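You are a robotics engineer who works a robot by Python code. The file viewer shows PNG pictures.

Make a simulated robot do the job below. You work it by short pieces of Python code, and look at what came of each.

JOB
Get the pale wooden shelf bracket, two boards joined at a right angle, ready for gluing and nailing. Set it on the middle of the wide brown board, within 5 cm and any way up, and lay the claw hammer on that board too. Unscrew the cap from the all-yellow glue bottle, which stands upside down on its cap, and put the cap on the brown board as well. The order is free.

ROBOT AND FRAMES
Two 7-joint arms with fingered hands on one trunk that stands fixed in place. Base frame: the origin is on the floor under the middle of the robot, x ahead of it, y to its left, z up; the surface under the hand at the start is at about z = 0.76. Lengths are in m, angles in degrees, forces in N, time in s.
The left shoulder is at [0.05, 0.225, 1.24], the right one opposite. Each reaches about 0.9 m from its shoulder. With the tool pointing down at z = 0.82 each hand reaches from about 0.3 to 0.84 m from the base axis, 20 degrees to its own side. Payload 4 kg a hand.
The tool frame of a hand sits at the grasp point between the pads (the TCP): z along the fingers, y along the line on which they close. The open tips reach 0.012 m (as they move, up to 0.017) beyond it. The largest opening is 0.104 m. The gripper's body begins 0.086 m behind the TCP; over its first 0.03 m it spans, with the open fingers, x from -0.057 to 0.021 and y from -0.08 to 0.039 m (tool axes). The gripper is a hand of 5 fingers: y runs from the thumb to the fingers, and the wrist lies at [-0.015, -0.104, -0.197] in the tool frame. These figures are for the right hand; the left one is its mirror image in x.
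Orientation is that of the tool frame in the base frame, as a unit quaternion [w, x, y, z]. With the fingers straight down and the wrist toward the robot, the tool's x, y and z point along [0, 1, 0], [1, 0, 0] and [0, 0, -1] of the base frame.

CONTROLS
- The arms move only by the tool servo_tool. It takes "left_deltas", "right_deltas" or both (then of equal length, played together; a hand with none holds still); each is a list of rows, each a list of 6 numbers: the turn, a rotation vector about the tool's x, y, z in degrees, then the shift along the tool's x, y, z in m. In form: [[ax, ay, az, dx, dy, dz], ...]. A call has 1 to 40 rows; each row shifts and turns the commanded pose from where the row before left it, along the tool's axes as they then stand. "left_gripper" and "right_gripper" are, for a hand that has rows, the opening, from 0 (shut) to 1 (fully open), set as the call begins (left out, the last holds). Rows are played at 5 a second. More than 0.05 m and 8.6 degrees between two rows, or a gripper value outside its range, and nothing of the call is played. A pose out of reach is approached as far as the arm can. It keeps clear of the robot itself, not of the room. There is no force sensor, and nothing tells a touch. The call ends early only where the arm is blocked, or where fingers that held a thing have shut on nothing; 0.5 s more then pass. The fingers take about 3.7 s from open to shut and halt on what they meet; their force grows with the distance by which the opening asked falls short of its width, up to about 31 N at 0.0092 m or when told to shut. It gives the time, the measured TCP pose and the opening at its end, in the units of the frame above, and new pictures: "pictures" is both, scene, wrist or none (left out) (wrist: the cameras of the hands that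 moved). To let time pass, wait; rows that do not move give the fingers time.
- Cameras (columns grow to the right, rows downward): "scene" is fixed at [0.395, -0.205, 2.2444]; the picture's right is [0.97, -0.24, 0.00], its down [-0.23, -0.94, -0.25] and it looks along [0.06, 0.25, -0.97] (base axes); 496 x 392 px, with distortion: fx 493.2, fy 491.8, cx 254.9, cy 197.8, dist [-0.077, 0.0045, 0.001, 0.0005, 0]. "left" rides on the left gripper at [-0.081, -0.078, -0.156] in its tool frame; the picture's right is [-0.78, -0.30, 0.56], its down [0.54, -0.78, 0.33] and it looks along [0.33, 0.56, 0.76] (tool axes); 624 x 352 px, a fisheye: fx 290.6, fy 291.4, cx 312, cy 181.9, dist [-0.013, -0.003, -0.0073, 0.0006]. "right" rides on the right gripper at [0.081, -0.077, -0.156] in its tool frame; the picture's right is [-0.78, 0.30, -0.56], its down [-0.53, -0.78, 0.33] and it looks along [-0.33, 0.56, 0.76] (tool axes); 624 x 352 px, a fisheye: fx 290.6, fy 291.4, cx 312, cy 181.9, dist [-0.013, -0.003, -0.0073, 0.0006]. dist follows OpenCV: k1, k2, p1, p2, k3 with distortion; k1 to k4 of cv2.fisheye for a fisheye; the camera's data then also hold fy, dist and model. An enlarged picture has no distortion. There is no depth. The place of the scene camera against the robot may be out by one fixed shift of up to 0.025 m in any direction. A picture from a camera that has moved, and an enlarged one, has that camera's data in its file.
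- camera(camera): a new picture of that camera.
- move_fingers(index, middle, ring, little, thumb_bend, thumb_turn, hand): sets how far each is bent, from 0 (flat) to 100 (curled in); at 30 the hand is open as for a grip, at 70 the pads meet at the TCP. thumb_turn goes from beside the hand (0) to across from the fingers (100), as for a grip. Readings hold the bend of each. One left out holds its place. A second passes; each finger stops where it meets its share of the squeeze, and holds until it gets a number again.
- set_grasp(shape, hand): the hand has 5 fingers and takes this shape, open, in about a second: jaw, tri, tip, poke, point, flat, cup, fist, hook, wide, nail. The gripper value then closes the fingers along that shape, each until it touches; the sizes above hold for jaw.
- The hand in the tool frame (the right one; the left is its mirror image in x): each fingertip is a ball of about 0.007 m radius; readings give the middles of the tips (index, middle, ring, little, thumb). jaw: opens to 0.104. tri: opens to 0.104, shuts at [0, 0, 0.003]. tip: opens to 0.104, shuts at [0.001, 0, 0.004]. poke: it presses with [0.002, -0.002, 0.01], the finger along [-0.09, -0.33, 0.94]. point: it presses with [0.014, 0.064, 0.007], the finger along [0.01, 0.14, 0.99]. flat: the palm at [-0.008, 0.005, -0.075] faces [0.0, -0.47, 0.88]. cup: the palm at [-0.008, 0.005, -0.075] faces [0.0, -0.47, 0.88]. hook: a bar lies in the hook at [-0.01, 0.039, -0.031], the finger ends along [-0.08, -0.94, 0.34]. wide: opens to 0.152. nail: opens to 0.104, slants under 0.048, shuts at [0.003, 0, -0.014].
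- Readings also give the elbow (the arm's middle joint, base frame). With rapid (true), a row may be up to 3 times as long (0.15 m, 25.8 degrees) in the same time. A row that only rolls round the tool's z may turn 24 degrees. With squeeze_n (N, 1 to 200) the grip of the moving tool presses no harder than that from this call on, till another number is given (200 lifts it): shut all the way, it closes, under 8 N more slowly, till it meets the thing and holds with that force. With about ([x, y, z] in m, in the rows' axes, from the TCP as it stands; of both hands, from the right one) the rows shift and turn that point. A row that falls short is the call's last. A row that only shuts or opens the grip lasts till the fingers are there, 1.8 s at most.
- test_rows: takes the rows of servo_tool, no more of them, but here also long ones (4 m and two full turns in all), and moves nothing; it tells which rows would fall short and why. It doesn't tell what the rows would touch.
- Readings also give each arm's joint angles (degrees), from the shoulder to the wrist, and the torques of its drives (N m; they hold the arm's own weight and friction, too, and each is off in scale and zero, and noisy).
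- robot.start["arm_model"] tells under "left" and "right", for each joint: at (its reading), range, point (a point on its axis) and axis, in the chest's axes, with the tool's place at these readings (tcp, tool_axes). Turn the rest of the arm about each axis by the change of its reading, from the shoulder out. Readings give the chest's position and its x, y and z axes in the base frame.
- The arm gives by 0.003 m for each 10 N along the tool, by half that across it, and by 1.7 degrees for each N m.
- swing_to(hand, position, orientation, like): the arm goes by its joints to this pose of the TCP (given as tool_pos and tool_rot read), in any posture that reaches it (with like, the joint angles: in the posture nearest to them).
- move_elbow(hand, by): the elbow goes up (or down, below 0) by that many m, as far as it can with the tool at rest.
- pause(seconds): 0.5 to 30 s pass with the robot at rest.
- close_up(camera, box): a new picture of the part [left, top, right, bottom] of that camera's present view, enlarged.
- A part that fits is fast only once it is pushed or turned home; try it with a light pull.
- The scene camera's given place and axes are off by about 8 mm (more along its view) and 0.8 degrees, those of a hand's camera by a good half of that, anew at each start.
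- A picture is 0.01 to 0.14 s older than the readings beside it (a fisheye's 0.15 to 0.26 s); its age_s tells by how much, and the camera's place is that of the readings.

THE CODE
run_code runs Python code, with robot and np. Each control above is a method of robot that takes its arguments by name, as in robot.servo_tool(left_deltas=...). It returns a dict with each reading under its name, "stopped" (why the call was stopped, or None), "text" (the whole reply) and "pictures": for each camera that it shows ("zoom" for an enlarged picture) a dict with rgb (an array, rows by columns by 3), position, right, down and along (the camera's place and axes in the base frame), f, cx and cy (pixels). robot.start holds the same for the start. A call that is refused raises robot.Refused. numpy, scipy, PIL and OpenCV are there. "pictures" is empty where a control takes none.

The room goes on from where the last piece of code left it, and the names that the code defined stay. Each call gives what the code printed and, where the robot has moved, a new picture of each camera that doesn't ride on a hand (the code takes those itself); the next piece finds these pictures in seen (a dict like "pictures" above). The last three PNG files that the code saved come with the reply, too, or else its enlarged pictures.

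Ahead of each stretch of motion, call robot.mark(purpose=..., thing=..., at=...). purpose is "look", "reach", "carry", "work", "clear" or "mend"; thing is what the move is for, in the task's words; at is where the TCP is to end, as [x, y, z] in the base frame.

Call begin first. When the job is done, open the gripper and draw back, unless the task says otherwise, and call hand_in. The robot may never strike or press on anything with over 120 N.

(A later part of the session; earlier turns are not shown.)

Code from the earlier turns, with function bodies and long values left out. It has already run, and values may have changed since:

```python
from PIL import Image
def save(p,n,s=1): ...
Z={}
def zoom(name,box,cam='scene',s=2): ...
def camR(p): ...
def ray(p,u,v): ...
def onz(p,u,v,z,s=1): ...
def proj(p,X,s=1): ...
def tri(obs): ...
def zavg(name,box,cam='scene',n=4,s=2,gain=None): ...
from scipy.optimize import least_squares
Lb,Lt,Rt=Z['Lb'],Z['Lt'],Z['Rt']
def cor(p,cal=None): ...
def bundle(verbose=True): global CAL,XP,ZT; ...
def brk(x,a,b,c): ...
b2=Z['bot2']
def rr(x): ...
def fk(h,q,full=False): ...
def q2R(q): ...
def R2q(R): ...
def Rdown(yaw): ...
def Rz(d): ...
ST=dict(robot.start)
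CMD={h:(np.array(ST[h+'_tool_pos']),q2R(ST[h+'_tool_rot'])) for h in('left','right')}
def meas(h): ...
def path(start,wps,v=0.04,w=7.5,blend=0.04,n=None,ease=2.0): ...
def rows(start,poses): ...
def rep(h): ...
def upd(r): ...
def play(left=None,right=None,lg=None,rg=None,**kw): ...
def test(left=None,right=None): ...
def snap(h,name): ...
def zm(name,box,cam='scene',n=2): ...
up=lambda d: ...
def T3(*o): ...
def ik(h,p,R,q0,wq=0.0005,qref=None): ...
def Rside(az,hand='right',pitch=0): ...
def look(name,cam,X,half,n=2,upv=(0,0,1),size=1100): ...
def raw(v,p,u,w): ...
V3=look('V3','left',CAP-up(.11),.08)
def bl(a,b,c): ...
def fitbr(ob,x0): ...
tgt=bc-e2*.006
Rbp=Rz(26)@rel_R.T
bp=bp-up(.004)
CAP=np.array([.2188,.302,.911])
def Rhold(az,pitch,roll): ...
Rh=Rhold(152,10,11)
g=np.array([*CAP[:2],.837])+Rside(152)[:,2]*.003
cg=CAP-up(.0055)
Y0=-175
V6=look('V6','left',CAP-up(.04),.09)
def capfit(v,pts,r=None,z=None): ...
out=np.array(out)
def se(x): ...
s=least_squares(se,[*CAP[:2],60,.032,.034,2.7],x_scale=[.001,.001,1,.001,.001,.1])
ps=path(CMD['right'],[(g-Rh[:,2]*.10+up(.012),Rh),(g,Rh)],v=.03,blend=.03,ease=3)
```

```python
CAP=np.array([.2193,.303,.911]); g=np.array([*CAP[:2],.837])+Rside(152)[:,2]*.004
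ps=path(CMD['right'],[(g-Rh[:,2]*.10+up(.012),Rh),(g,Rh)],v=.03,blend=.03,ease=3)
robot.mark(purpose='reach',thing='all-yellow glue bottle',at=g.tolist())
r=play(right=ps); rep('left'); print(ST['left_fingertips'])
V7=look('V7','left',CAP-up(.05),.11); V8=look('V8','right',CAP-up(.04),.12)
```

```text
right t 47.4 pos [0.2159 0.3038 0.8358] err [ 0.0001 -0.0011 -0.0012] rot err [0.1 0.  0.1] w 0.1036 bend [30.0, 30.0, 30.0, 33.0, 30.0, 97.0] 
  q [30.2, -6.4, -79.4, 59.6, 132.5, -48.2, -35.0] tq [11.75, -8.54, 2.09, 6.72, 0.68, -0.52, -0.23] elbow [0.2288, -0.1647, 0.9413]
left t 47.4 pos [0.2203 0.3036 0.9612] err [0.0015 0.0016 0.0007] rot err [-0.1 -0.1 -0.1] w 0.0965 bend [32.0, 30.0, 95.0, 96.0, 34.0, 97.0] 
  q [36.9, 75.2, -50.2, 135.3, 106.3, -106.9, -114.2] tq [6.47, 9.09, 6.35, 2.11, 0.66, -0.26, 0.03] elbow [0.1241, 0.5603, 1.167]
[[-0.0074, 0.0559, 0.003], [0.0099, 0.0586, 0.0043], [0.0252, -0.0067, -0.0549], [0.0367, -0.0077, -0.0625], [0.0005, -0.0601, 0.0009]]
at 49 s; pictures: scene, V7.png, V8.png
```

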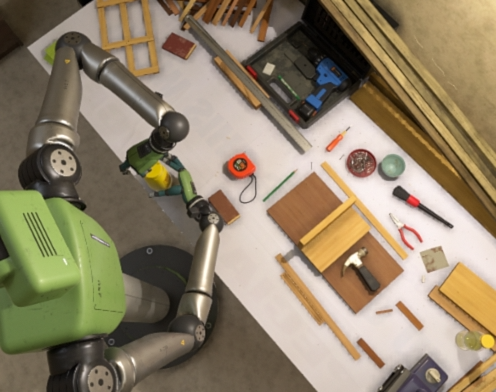

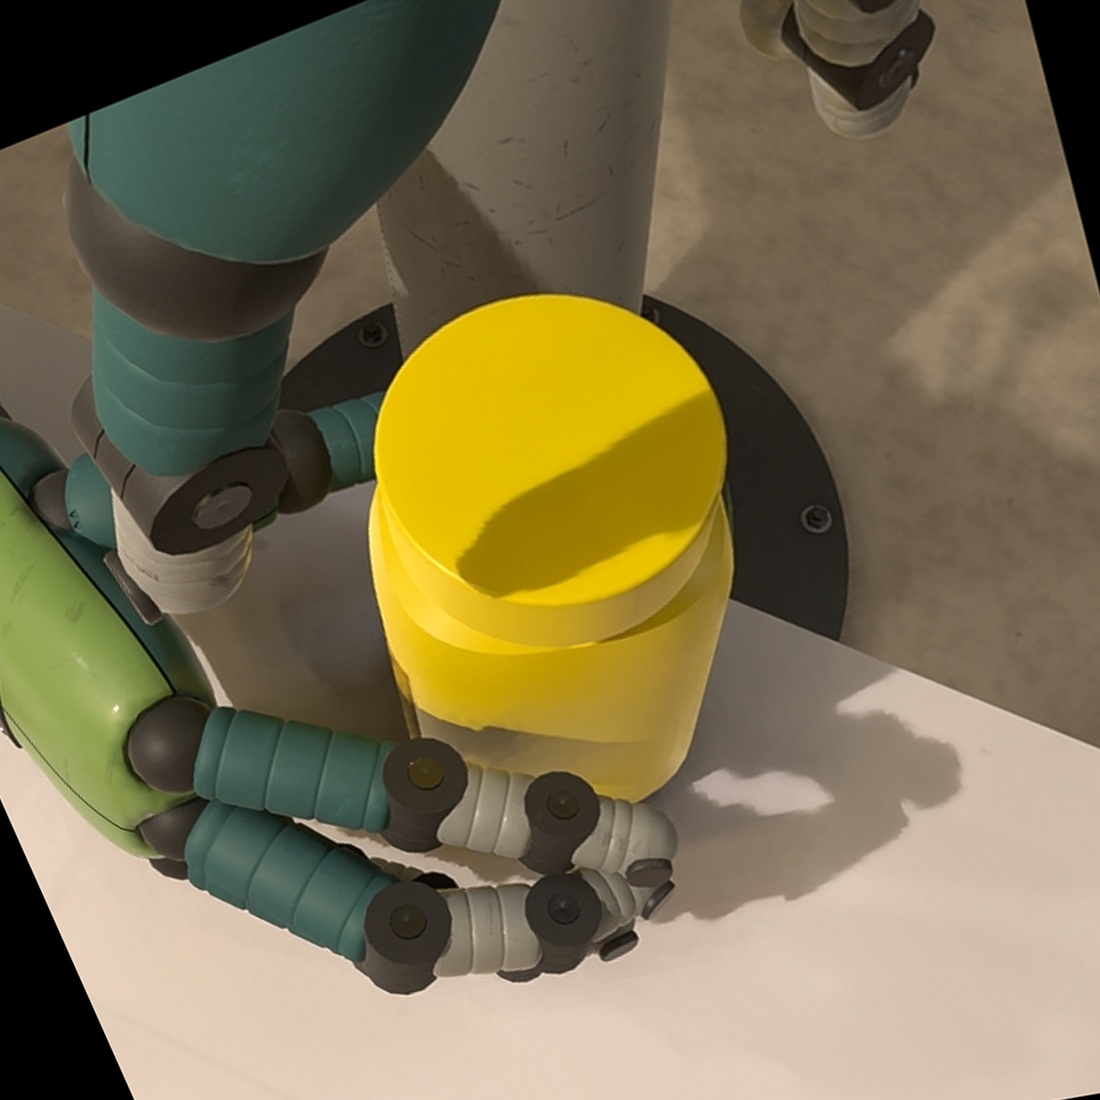

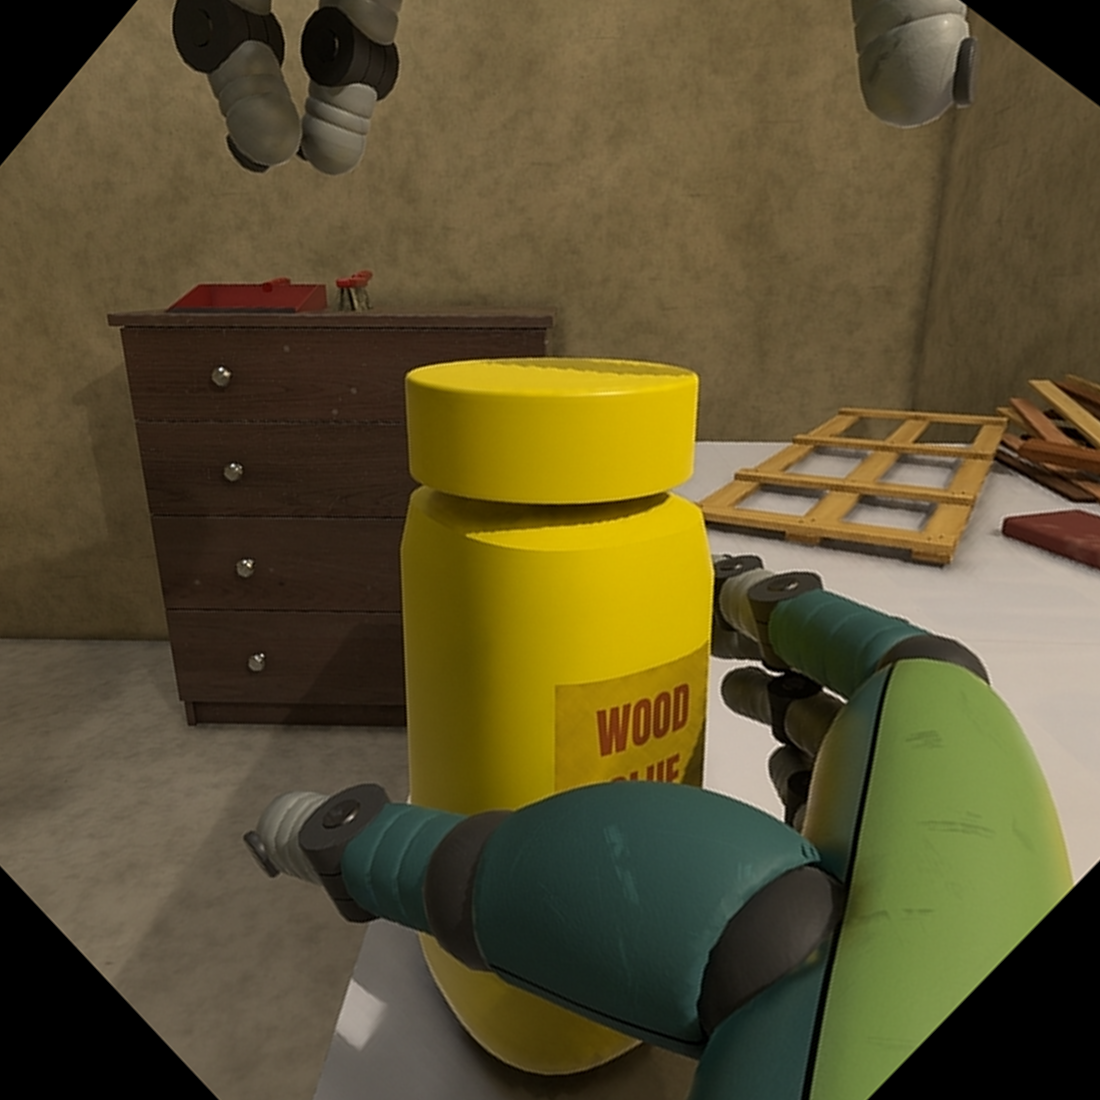

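```python
r=play(right=[CMD['right']],rg=0); print(ST['right_fingertips'])
V7=look('V7','left',CAP-up(.05),.11); V8=look('V8','right',CAP-up(.04),.12)
```

```text
right t 53.5 pos [0.2159 0.3036 0.8356] err [ 0.0001 -0.0013 -0.0014] rot err [-0.   0.1  0.1] w 0.0484 bend [47.0, 49.0, 52.0, 54.0, 55.0, 100.0] 
  q [30.2, -6.4, -79.4, 59.6, 132.4, -48.3, -35.0] tq [12.14, -8.87, 2.01, 6.57, 0.87, -0.57, -0.13] elbow [0.2288, -0.1647, 0.9413]
[[0.0062, 0.0365, 0.0035], [-0.0114, 0.0339, 0.0038], [-0.0282, 0.032, -0.0007], [-0.0417, 0.0309, -0.0114], [0.0001, -0.0327, 0.0033]]
at 55 s; pictures: scene, V7.png, V8.png
```

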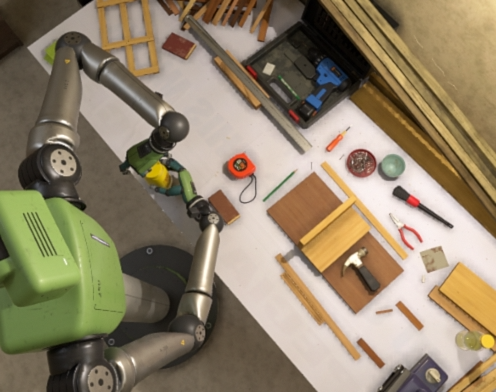

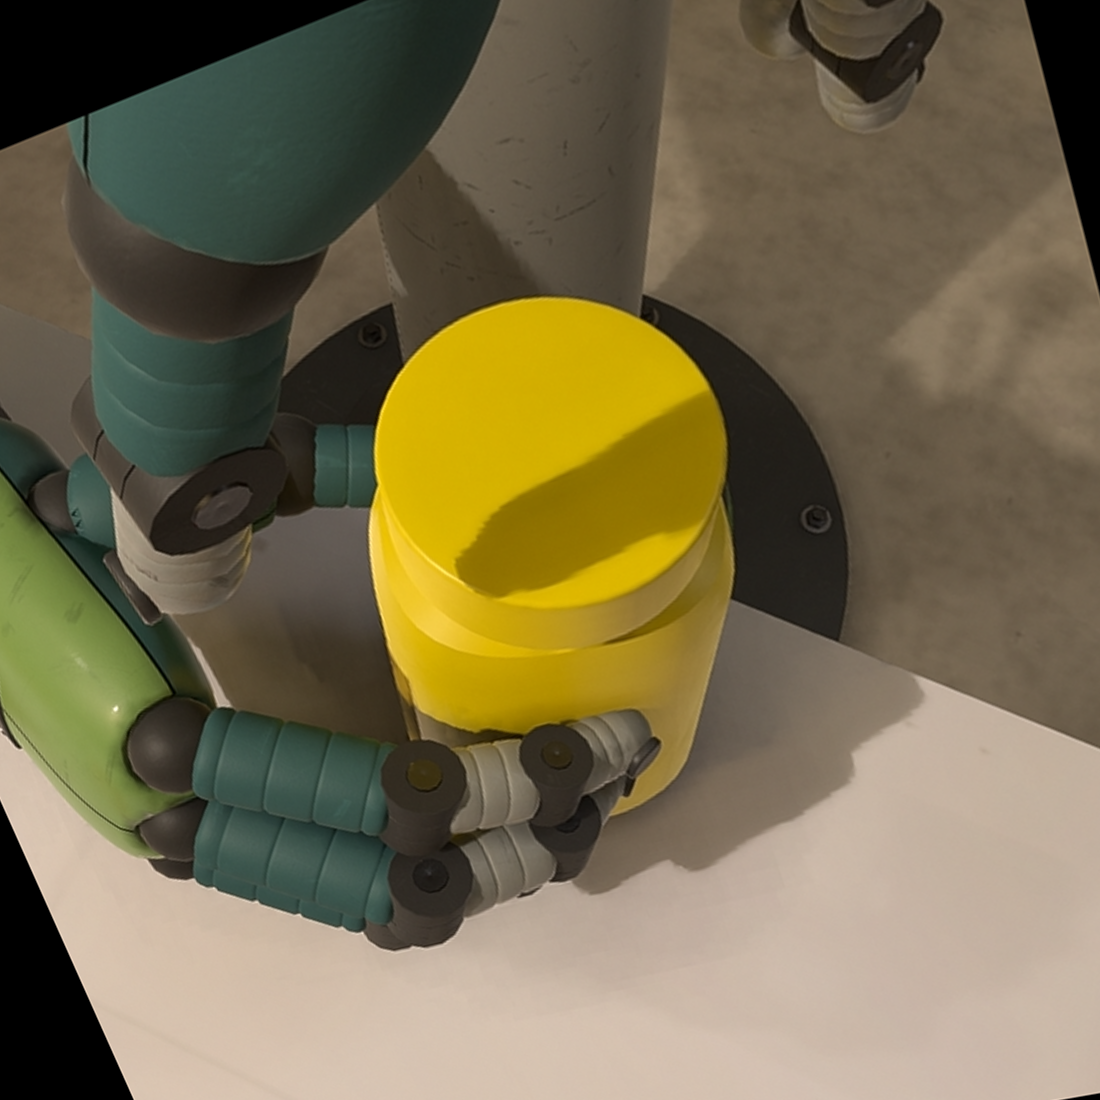

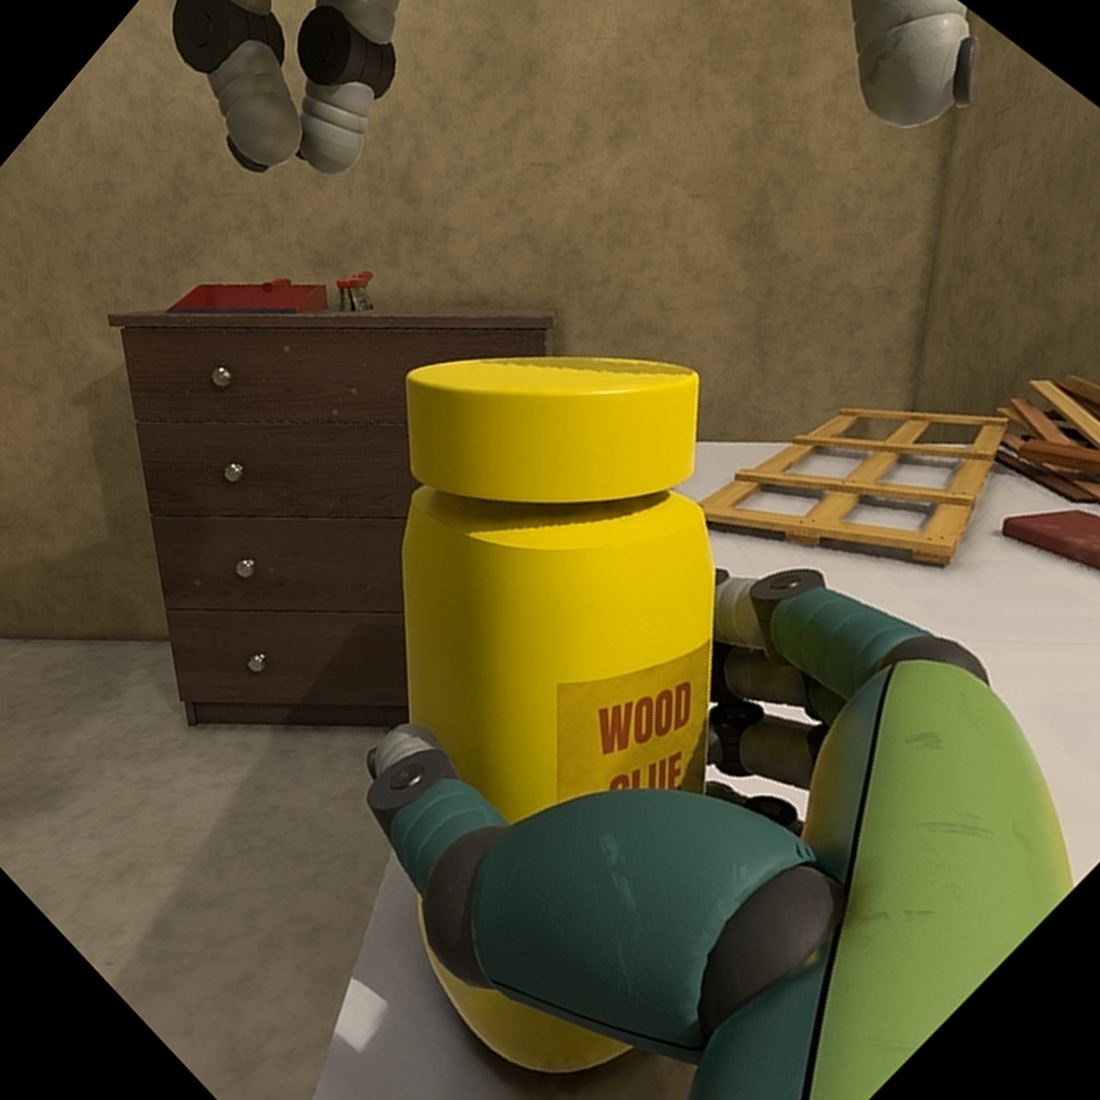

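```python
c,e=tri([(V7,551,449,1),(V8,553,373,1)]); print(c,e)
CAP=np.array([.2203,.3042,.911]); cg=np.array([.2198,.3036,.9045])
test(left=[(cg,Rdown(Y0))]+[(cg,Rdown(y)) for y in range(Y0+5,-20,5)])
robot.mark(purpose='reach',thing='cap of the glue bottle',at=cg.tolist())
r=play(left=path(CMD['left'],[(cg,Rdown(Y0))],v=.02),lg=.78); print(ST['left_fingertips'])
V7=look('V7','left',CAP-up(.02),.08); V8=look('V8','right',CAP-up(.02),.08)
```

```text
[0.22   0.3048 0.9084] [0.0009, 0.0009]
left hand would fall short: row 27, 28, 29, 30, 31 (row 27: joint 4 at its end (1 is at the shoulder); short by 0.002 m and 5.0 degrees; no clear posture reaches the last pose from here; it does with the tool turned by [-14.0, -5.0, 0.0] degrees about the base axes)
left fingertips at the last pose, as now bent (base frame): [[0.269, 0.272, 0.901], [0.278, 0.287, 0.9], [0.225, 0.33, 0.96], [0.229, 0.341, 0.967], [0.166, 0.329, 0.904]]
left t 58.5 pos [0.22   0.304  0.9029] err [ 0.0002  0.0004 -0.0016] rot err [-0.1 -0.1 -0.1] w 0.0805 bend [37.0, 39.0, 95.0, 96.0, 40.0, 98.0] 
  q [31.2, 73.0, -54.4, 131.2, 96.6, -102.4, -118.6] tq [5.95, 8.83, 6.11, 3.51, 0.57, -0.22, 0.11] elbow [0.1211, 0.5568, 1.1442]
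[[-0.008, 0.0487, 0.0043], [0.0078, 0.0467, 0.0039], [0.0252, -0.0067, -0.0549], [0.0358, -0.0078, -0.062], [0.0001, -0.0476, 0.0031]]
at 58 s; pictures: scene, V7.png, V8.png
```

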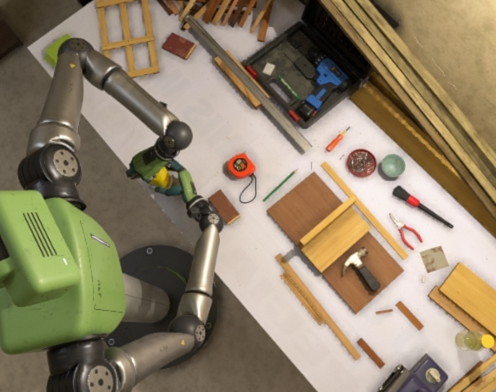

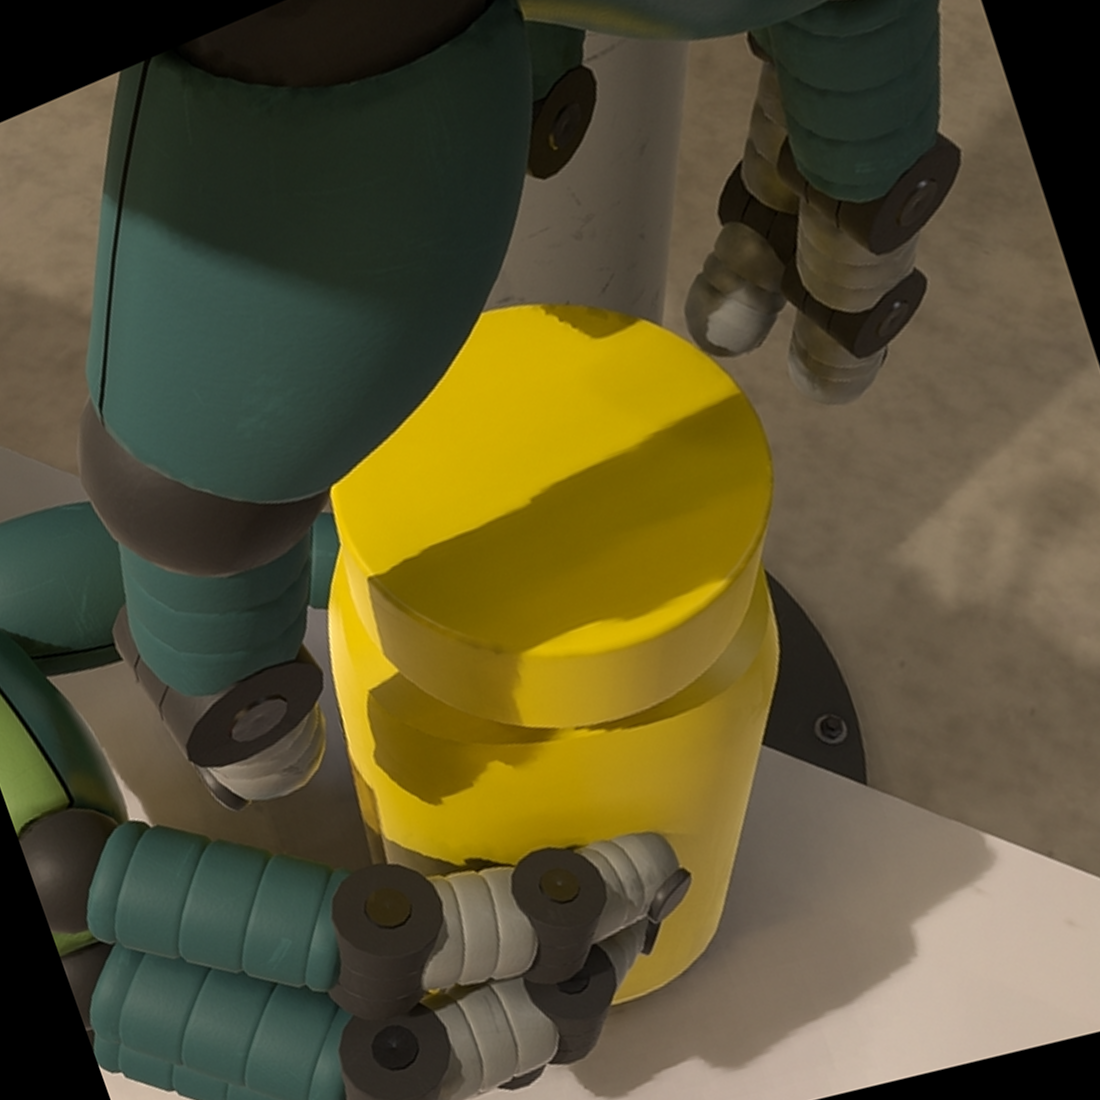

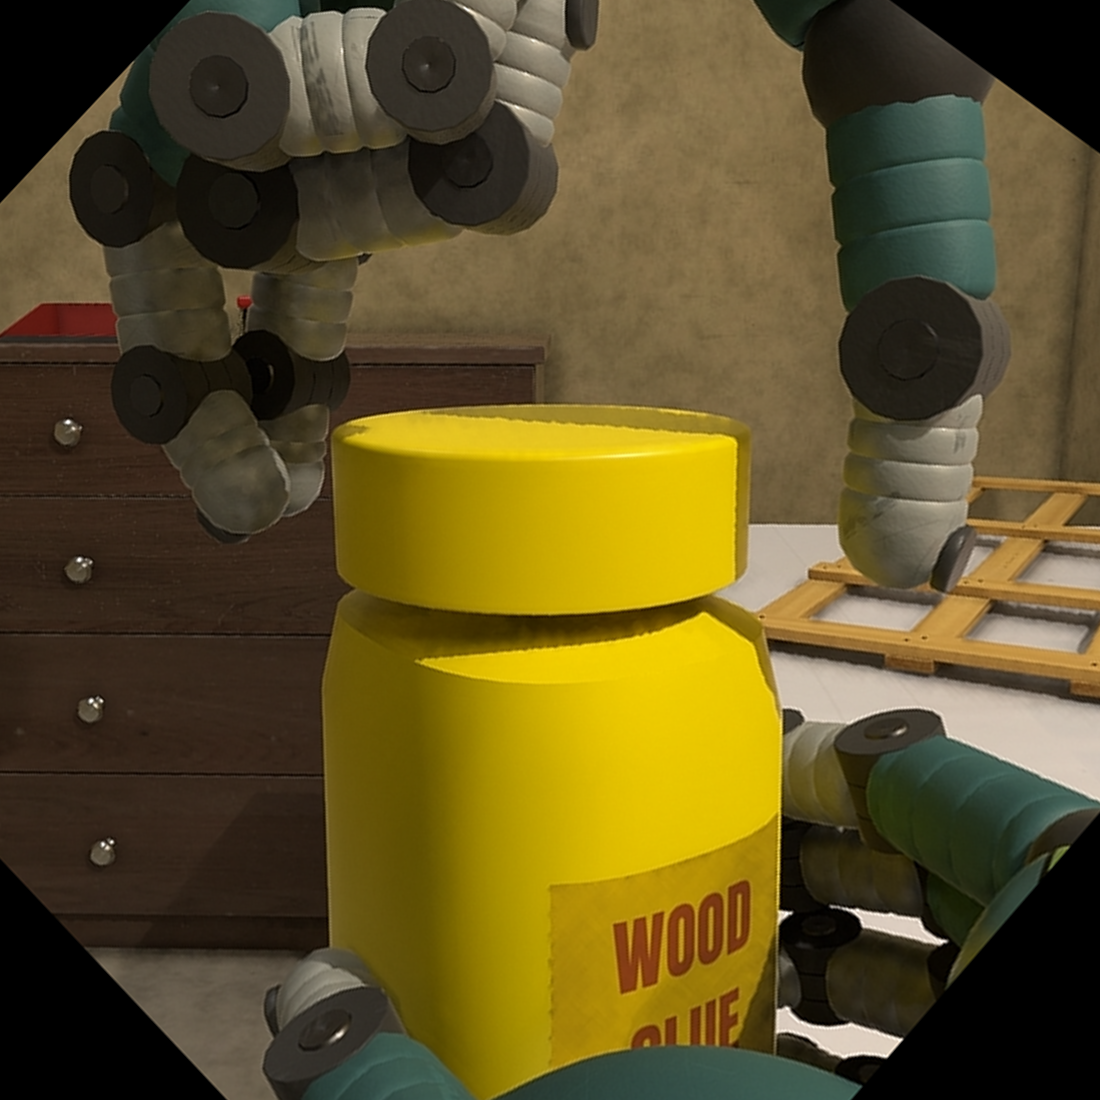

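```python
robot.mark(purpose='work',thing='cap of the glue bottle',at=cg.tolist())
def pair(name):
    a=look('tmpa','left',CAP-up(.02),.075,n=1,size=700); b=look('tmpb','right',CAP-up(.025),.075,n=1,size=700)
    import os; os.remove('tmpa.png'); os.remove('tmpb.png')
    Image.fromarray(np.hstack([a['rgb'],b['rgb']])).save(name+'.png'); return a,b
def tips(): print(' L',ST['left_fingertips'],'\n R',ST['right_fingertips'],ST['right_grip_width'],ST['right_tool_pos'],ST['right_joint torques'])
r=play(left=[CMD['left']],lg=0); tips(); pair('P1')
r=play(left=path(CMD['left'],[(cg,Rdown(Y0+35))],w=6)); tips(); pair('P2')
```

```text
left t 60.4 pos [0.2199 0.3042 0.903 ] err [ 0.0001  0.0006 -0.0015] rot err [-0.1 -0.1 -0.1] w 0.0452 bend [50.0, 50.0, 98.0, 99.0, 55.0, 100.0] 
  q [31.1, 73.0, -54.4, 131.3, 96.6, -102.4, -118.6] tq [6.85, 9.0, 6.5, 3.6, 0.68, -0.3, 0.08] elbow [0.1211, 0.5568, 1.1442]
 L [[-0.0082, 0.0332, 0.0047], [0.0091, 0.0328, 0.0036], [0.0246, -0.0069, -0.0595], [0.0354, -0.0083, -0.0659], [0.0002, -0.0307, 0.0025]] 
 R [[0.0062, 0.0365, 0.0035], [-0.0114, 0.0339, 0.0038], [-0.0273, 0.032, 0.0001], [-0.0417, 0.0309, -0.0114], [0.0001, -0.0327, 0.0033]] 0.0469 [0.2159, 0.3036, 0.8359] [11.98, -8.8, 1.87, 6.6, 0.77, -0.42, -0.23]
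left t 62.5 pos [0.2216 0.3037 0.9039] err [ 0.0018  0.0001 -0.0006] rot err [ 0.2 -0.2 -0.4] w 0.0418 bend [50.0, 54.0, 100.0, 100.0, 55.0, 92.0] 
  q [25.1, 85.1, -51.6, 130.2, 106.3, -78.9, -103.4] tq [4.68, 13.23, 6.42, 1.66, 0.22, -0.84, 0.32] elbow [0.0824, 0.5735, 1.2021]
 L [[-0.0071, 0.0315, 0.0035], [0.0105, 0.0287, 0.0025], [0.0263, -0.0039, -0.066], [0.0362, -0.0057, -0.0701], [-0.0152, -0.0314, 0.0027]] 
 R [[0.0062, 0.0365, 0.0035], [-0.0114, 0.0339, 0.0038], [-0.0281, 0.0315, -0.0006], [-0.0417, 0.0309, -0.0114], [0.0001, -0.0327, 0.0033]] 0.0476 [0.2169, 0.3043, 0.8363] [12.41, -6.23, 2.45, 6.42, 0.73, -0.8, -0.17]
at 62 s; pictures: scene, P1.png, P2.png
```

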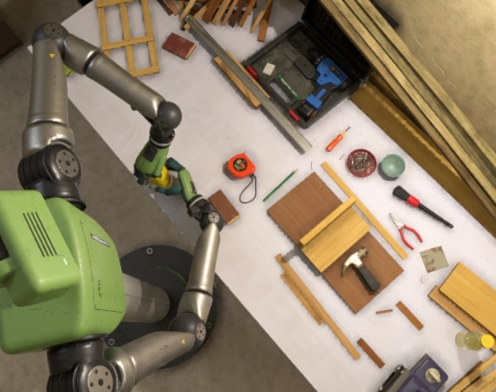

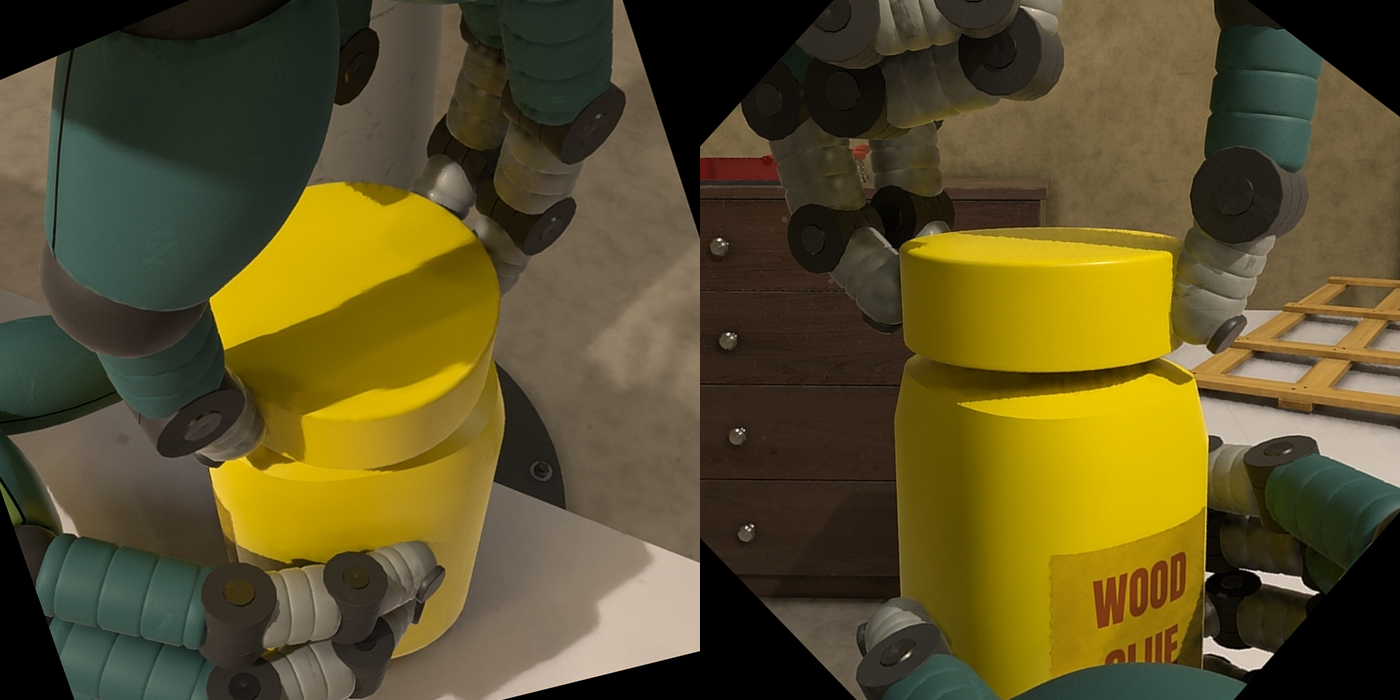

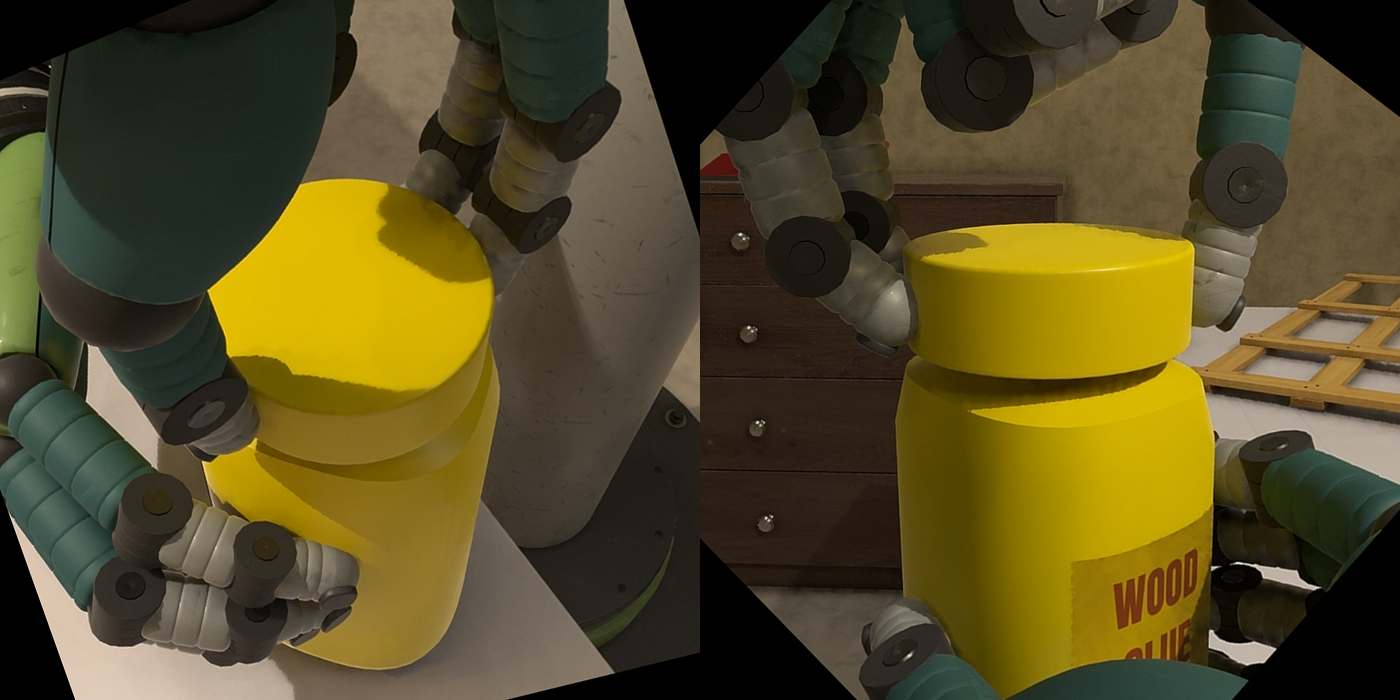

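```python
V7=look('V7','left',CAP-up(.02),.08); V8=look('V8','right',CAP-up(.06),.11)
print(V7['position'],V8['position'])
```

```text
[0.2281 0.4151 1.0595] [0.301  0.1575 0.9297]
at 62 s; pictures: V7.png, V8.png
```

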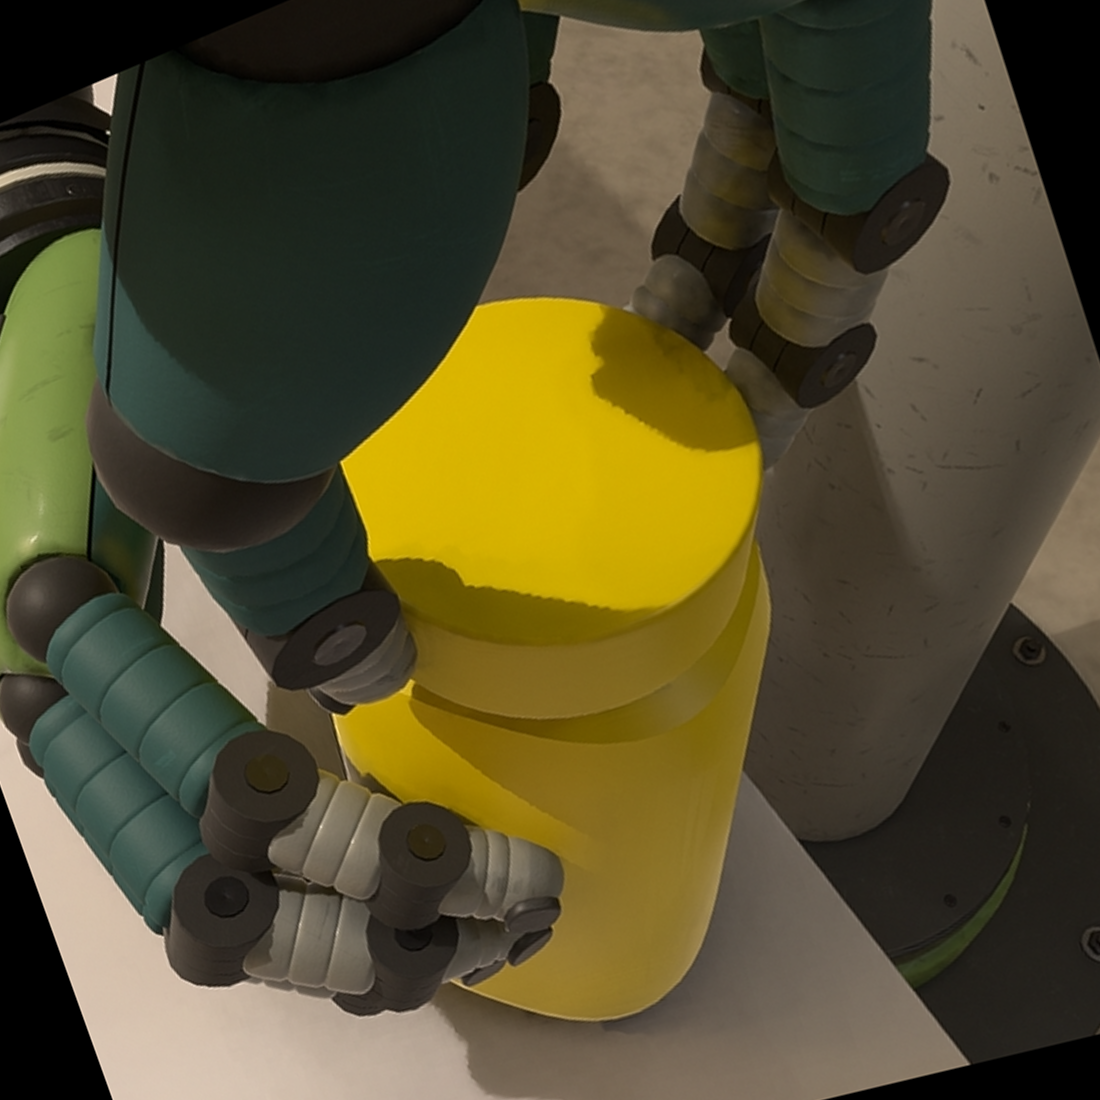

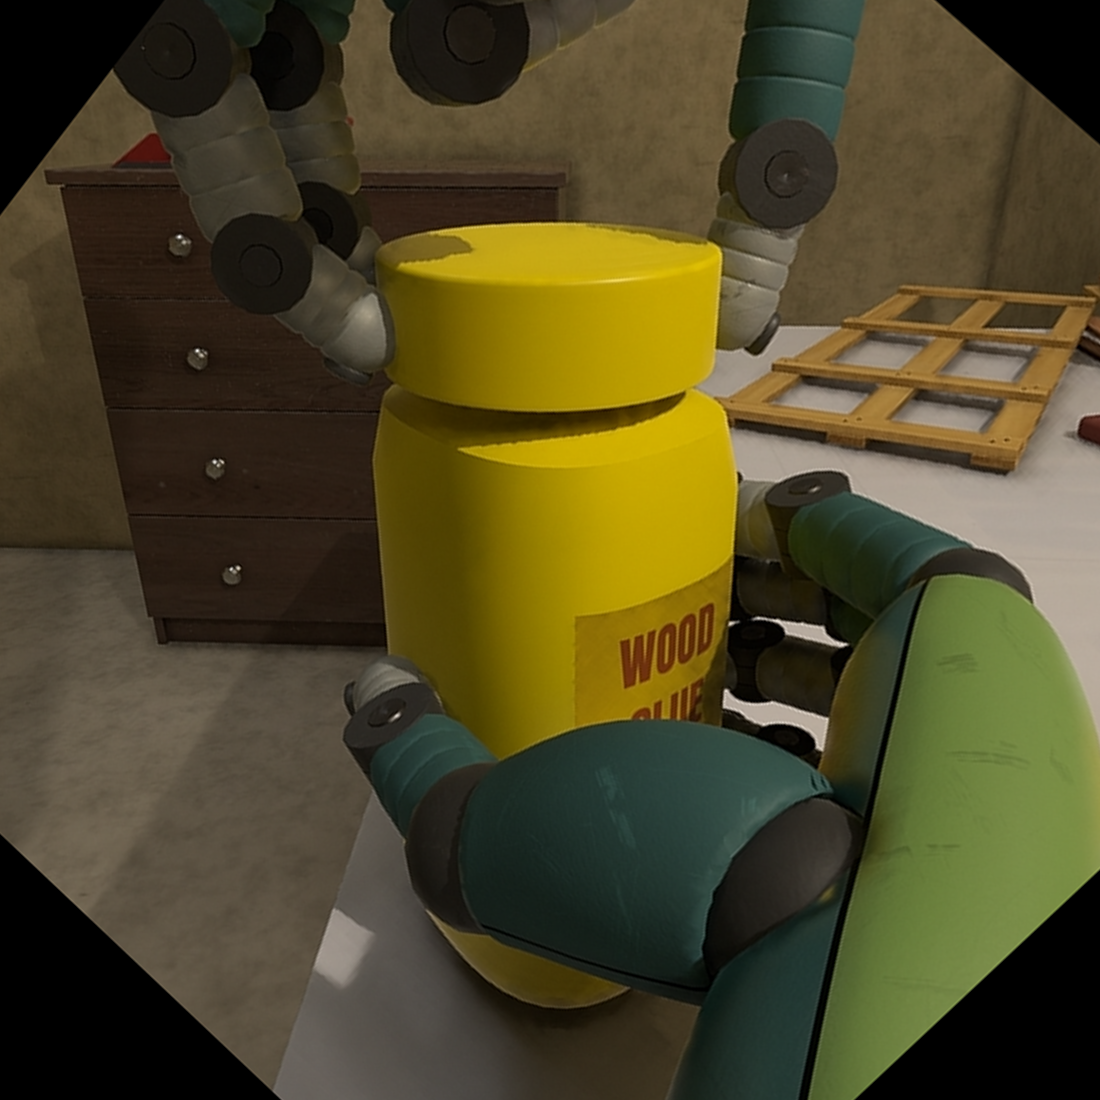

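```python
c1,e=tri([(V7,540,458,1),(V8,549,249,1)]); print(c1,e,c1-c)
pm,Rm=meas('left'); print(Rm.T@(c1-pm))
print('thumb',Rm.T@(tri([(V7,362,652,1),(V8,742,316,1)])[0]-pm),'middle',Rm.T@(tri([(V7,668,318,1),(V8,362,330,1)])[0]-pm))
pos,R,P,A=fk('left',ST['left_joint angles'],True); J=np.c_[np.cross(A,pos-P),A]; print(J)
pos,R,P,A=fk('right',ST['right_joint angles'],True); J=np.c_[np.cross(A,pos-P),A]; print(J)
d=np.array(ST['right_joint torques'])-np.array([12.05,-8.83,1.94,6.58,.82,-.5,-.18]); W=np.diag([1/.3,1/.3,1/.15,1/.15,1/.06,1/.06,1/.06]); print(np.linalg.lstsq(W@J,-W@d,rcond=None)[0])
```

```text
[0.2216 0.3013 0.9091] [0.0002, 0.0002] [ 0.0016 -0.0035  0.0007]
[ 0.0018  0.0015 -0.0052]
thumb [ 0.002  -0.0328  0.0074] middle [0.0122 0.0359 0.0035]
[[ 0.336   0.      0.171   0.     -1.      0.    ]
 [-0.0332  0.3768  0.0708  0.9056  0.      0.4242]
 [ 0.3288  0.0011  0.1675 -0.0362 -0.9963  0.0774]
 [-0.2245 -0.2596  0.1279 -0.4472 -0.0531 -0.8929]
 [-0.1216 -0.1562  0.0978 -0.6592  0.6942  0.2889]
 [ 0.1651 -0.1419 -0.0354 -0.4547 -0.6741  0.5821]
 [-0.0318  0.0196  0.0089  0.4608  0.3813  0.8014]]
[[ 0.4035  0.      0.1666  0.     -1.      0.    ]
 [ 0.2698 -0.4321 -0.4561 -0.8607  0.     -0.5091]
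 [ 0.4052  0.0616  0.2481  0.5054  0.1185 -0.8547]
 [-0.2071  0.0869  0.4     0.8577 -0.1775  0.4826]
 [ 0.0488  0.0367  0.1805  0.3407  0.8991 -0.2749]
 [ 0.1696  0.1242 -0.0761 -0.2925 -0.1764 -0.9398]
 [ 0.0044  0.0034  0.0379 -0.4464  0.8944 -0.029 ]]
[ 0.5145  7.4979 -2.786   0.4846  0.3534  0.781 ]
at 62 s; pictures: none, as the robot has not moved
```

```python
Y1=-52
r=play(left=path(CMD['left'],[(cg+up(.001),Rdown(Y1))],w=7.5)); tips(); pair('P3')
```

```text
left t 65.7 pos [0.2212 0.3056 0.9064] err [0.0014 0.002  0.0009] rot err [ 0.   0.  -0.2] w 0.0417 bend [50.0, 50.0, 100.0, 100.0, 55.0, 100.0] 
  q [-10.5, 118.9, -52.0, 143.9, 110.3, 9.5, -51.6] tq [4.83, 12.32, 4.7, 2.01, -0.06, 1.11, 0.0] elbow [0.0933, 0.5401, 1.3917]
 L [[-0.0091, 0.0322, 0.0041], [0.008, 0.0324, 0.0043], [0.0263, -0.0039, -0.066], [0.0362, -0.0057, -0.0701], [-0.0001, -0.0318, 0.0036]] 
 R [[0.0066, 0.0375, 0.0046], [-0.0114, 0.0339, 0.0038], [-0.0281, 0.0315, -0.0006], [-0.0417, 0.0309, -0.0114], [0.0001, -0.0327, 0.0033]] 0.047 [0.2189, 0.3041, 0.8368] [11.49, -8.52, 0.8, 6.48, 0.42, -0.7, -0.3]
at 66 s; pictures: scene, P3.png
```

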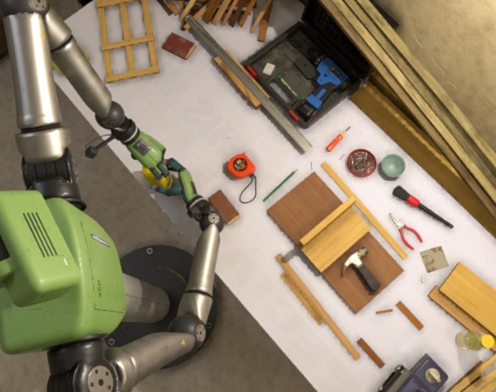

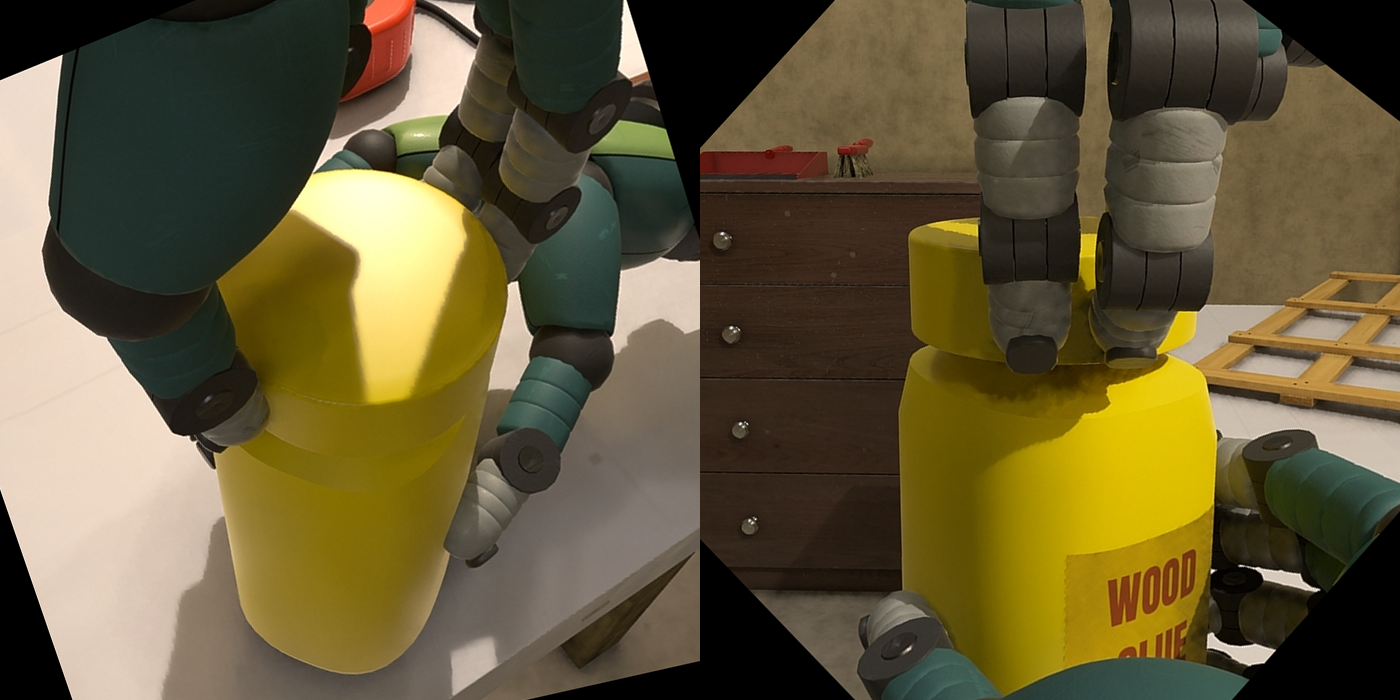

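```python
Y0=-178
p0=CMD['left'][0]
ps=path(CMD['left'],[(p0,Rdown(Y0))],w=12); test(left=ps+[(p0,Rdown(y)) for y in range(Y0+10,-50,10)])
r=play(left=[CMD['left']],lg=.78)
r=play(left=ps); tips(); a,b=pair('P4')
```

```text
every row is in reach
left fingertips at the last pose, as now bent (base frame): [[0.23, 0.272, 0.902], [0.245, 0.28, 0.902], [0.241, 0.321, 0.972], [0.249, 0.329, 0.977], [0.204, 0.331, 0.903]]
left t 67.4 pos [0.2216 0.3056 0.9063] err [0.0018 0.002  0.0008] rot err [-0.1 -0.1 -0.2] w 0.0825 bend [38.0, 38.0, 95.0, 96.0, 39.0, 99.0] 
  q [-10.1, 118.6, -52.3, 143.8, 110.1, 9.4, -51.5] tq [3.73, 11.57, 3.45, 2.93, -0.1, 0.51, 0.01] elbow [0.0875, 0.5378, 1.3876]
left t 70.5 pos [0.2205 0.3024 0.9053] err [ 0.0007 -0.0012 -0.0002] rot err [-0.   0.3 -0.1] w 0.0824 bend [38.0, 38.0, 95.0, 96.0, 39.0, 99.0] 
  q [36.8, 72.7, -60.2, 131.6, 96.7, -103.0, -119.9] tq [7.04, 8.7, 6.01, 3.39, 0.58, -0.41, 0.05] elbow [0.1295, 0.5558, 1.1509]
 L [[-0.0089, 0.048, 0.0042], [0.0089, 0.0481, 0.0041], [0.0244, -0.0074, -0.0552], [0.0363, -0.0079, -0.0608], [0.0001, -0.0484, 0.0037]] 
 R [[0.0067, 0.0359, 0.0045], [-0.0114, 0.0339, 0.0038], [-0.0273, 0.0309, -0.0001], [-0.0417, 0.0309, -0.0114], [0.0005, -0.0339, 0.0033]] 0.0467 [0.2175, 0.3042, 0.8378] [11.79, -7.65, 1.62, 6.22, 0.51, -0.35, -0.32]
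at 71 s; pictures: scene, P4.png
```

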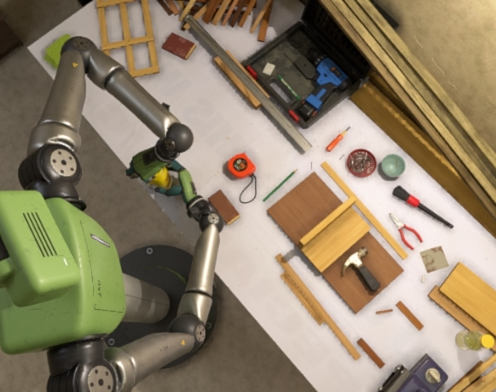

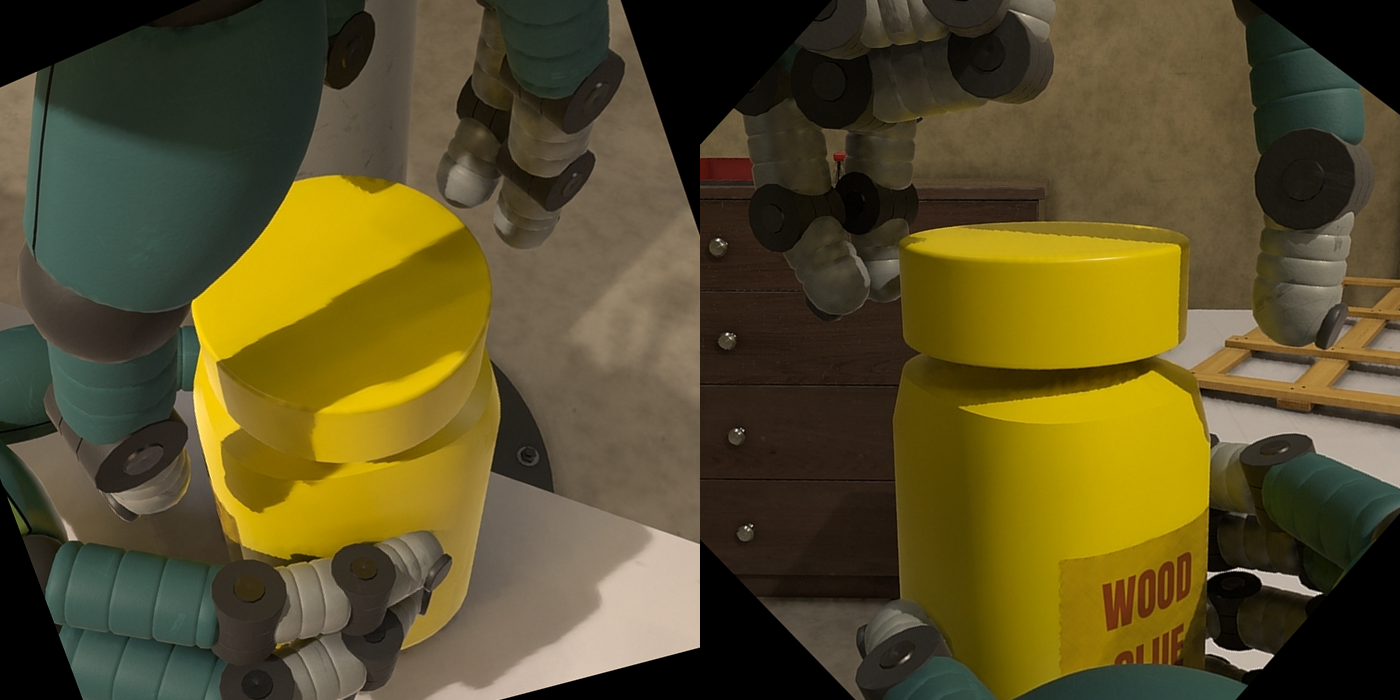

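```python
Y1=-55
r=play(left=[CMD['left']],lg=0)
p1=np.array([.2194,.3030,.9068])
r=play(left=path(CMD['left'],[(p1,Rdown(Y1))],w=8)); tips(); a,b=pair('P5')
```

```text
left t 72.8 pos [0.2205 0.3023 0.9049] err [ 0.0007 -0.0013 -0.0006] rot err [0.1 0.2 0. ] w 0.045 bend [51.0, 51.0, 98.0, 99.0, 55.0, 100.0] 
  q [36.7, 72.6, -60.3, 131.6, 96.7, -102.9, -119.8] tq [6.8, 9.08, 6.65, 3.7, 0.68, -0.34, 0.06] elbow [0.1295, 0.5558, 1.1509]
left t 77.0 pos [0.2209 0.3042 0.9079] err [0.0015 0.0012 0.0011] rot err [ 0.2  0.2 -0.2] w 0.0432 bend [51.0, 51.0, 100.0, 100.0, 55.0, 100.0] 
  q [14.0, 112.7, -67.9, 143.5, 76.9, -6.0, -23.0] tq [3.31, 11.63, 5.23, 2.57, -0.04, 1.28, 0.12] elbow [0.029, 0.5519, 1.3579]
 L [[-0.0094, 0.0319, 0.0042], [0.0082, 0.0323, 0.0035], [0.0249, -0.0032, -0.0658], [0.0365, -0.0054, -0.0692], [-0.0008, -0.0324, 0.0028]] 
 R [[0.0056, 0.0363, 0.0036], [-0.0114, 0.0339, 0.0038], [-0.0269, 0.0313, 0.0006], [-0.0417, 0.0309, -0.0114], [0.0009, -0.0335, 0.0023]] 0.0464 [0.2177, 0.3047, 0.8367] [11.21, -7.75, 1.32, 6.67, 0.56, -0.61, -0.34]
at 77 s; pictures: scene, P5.png
```

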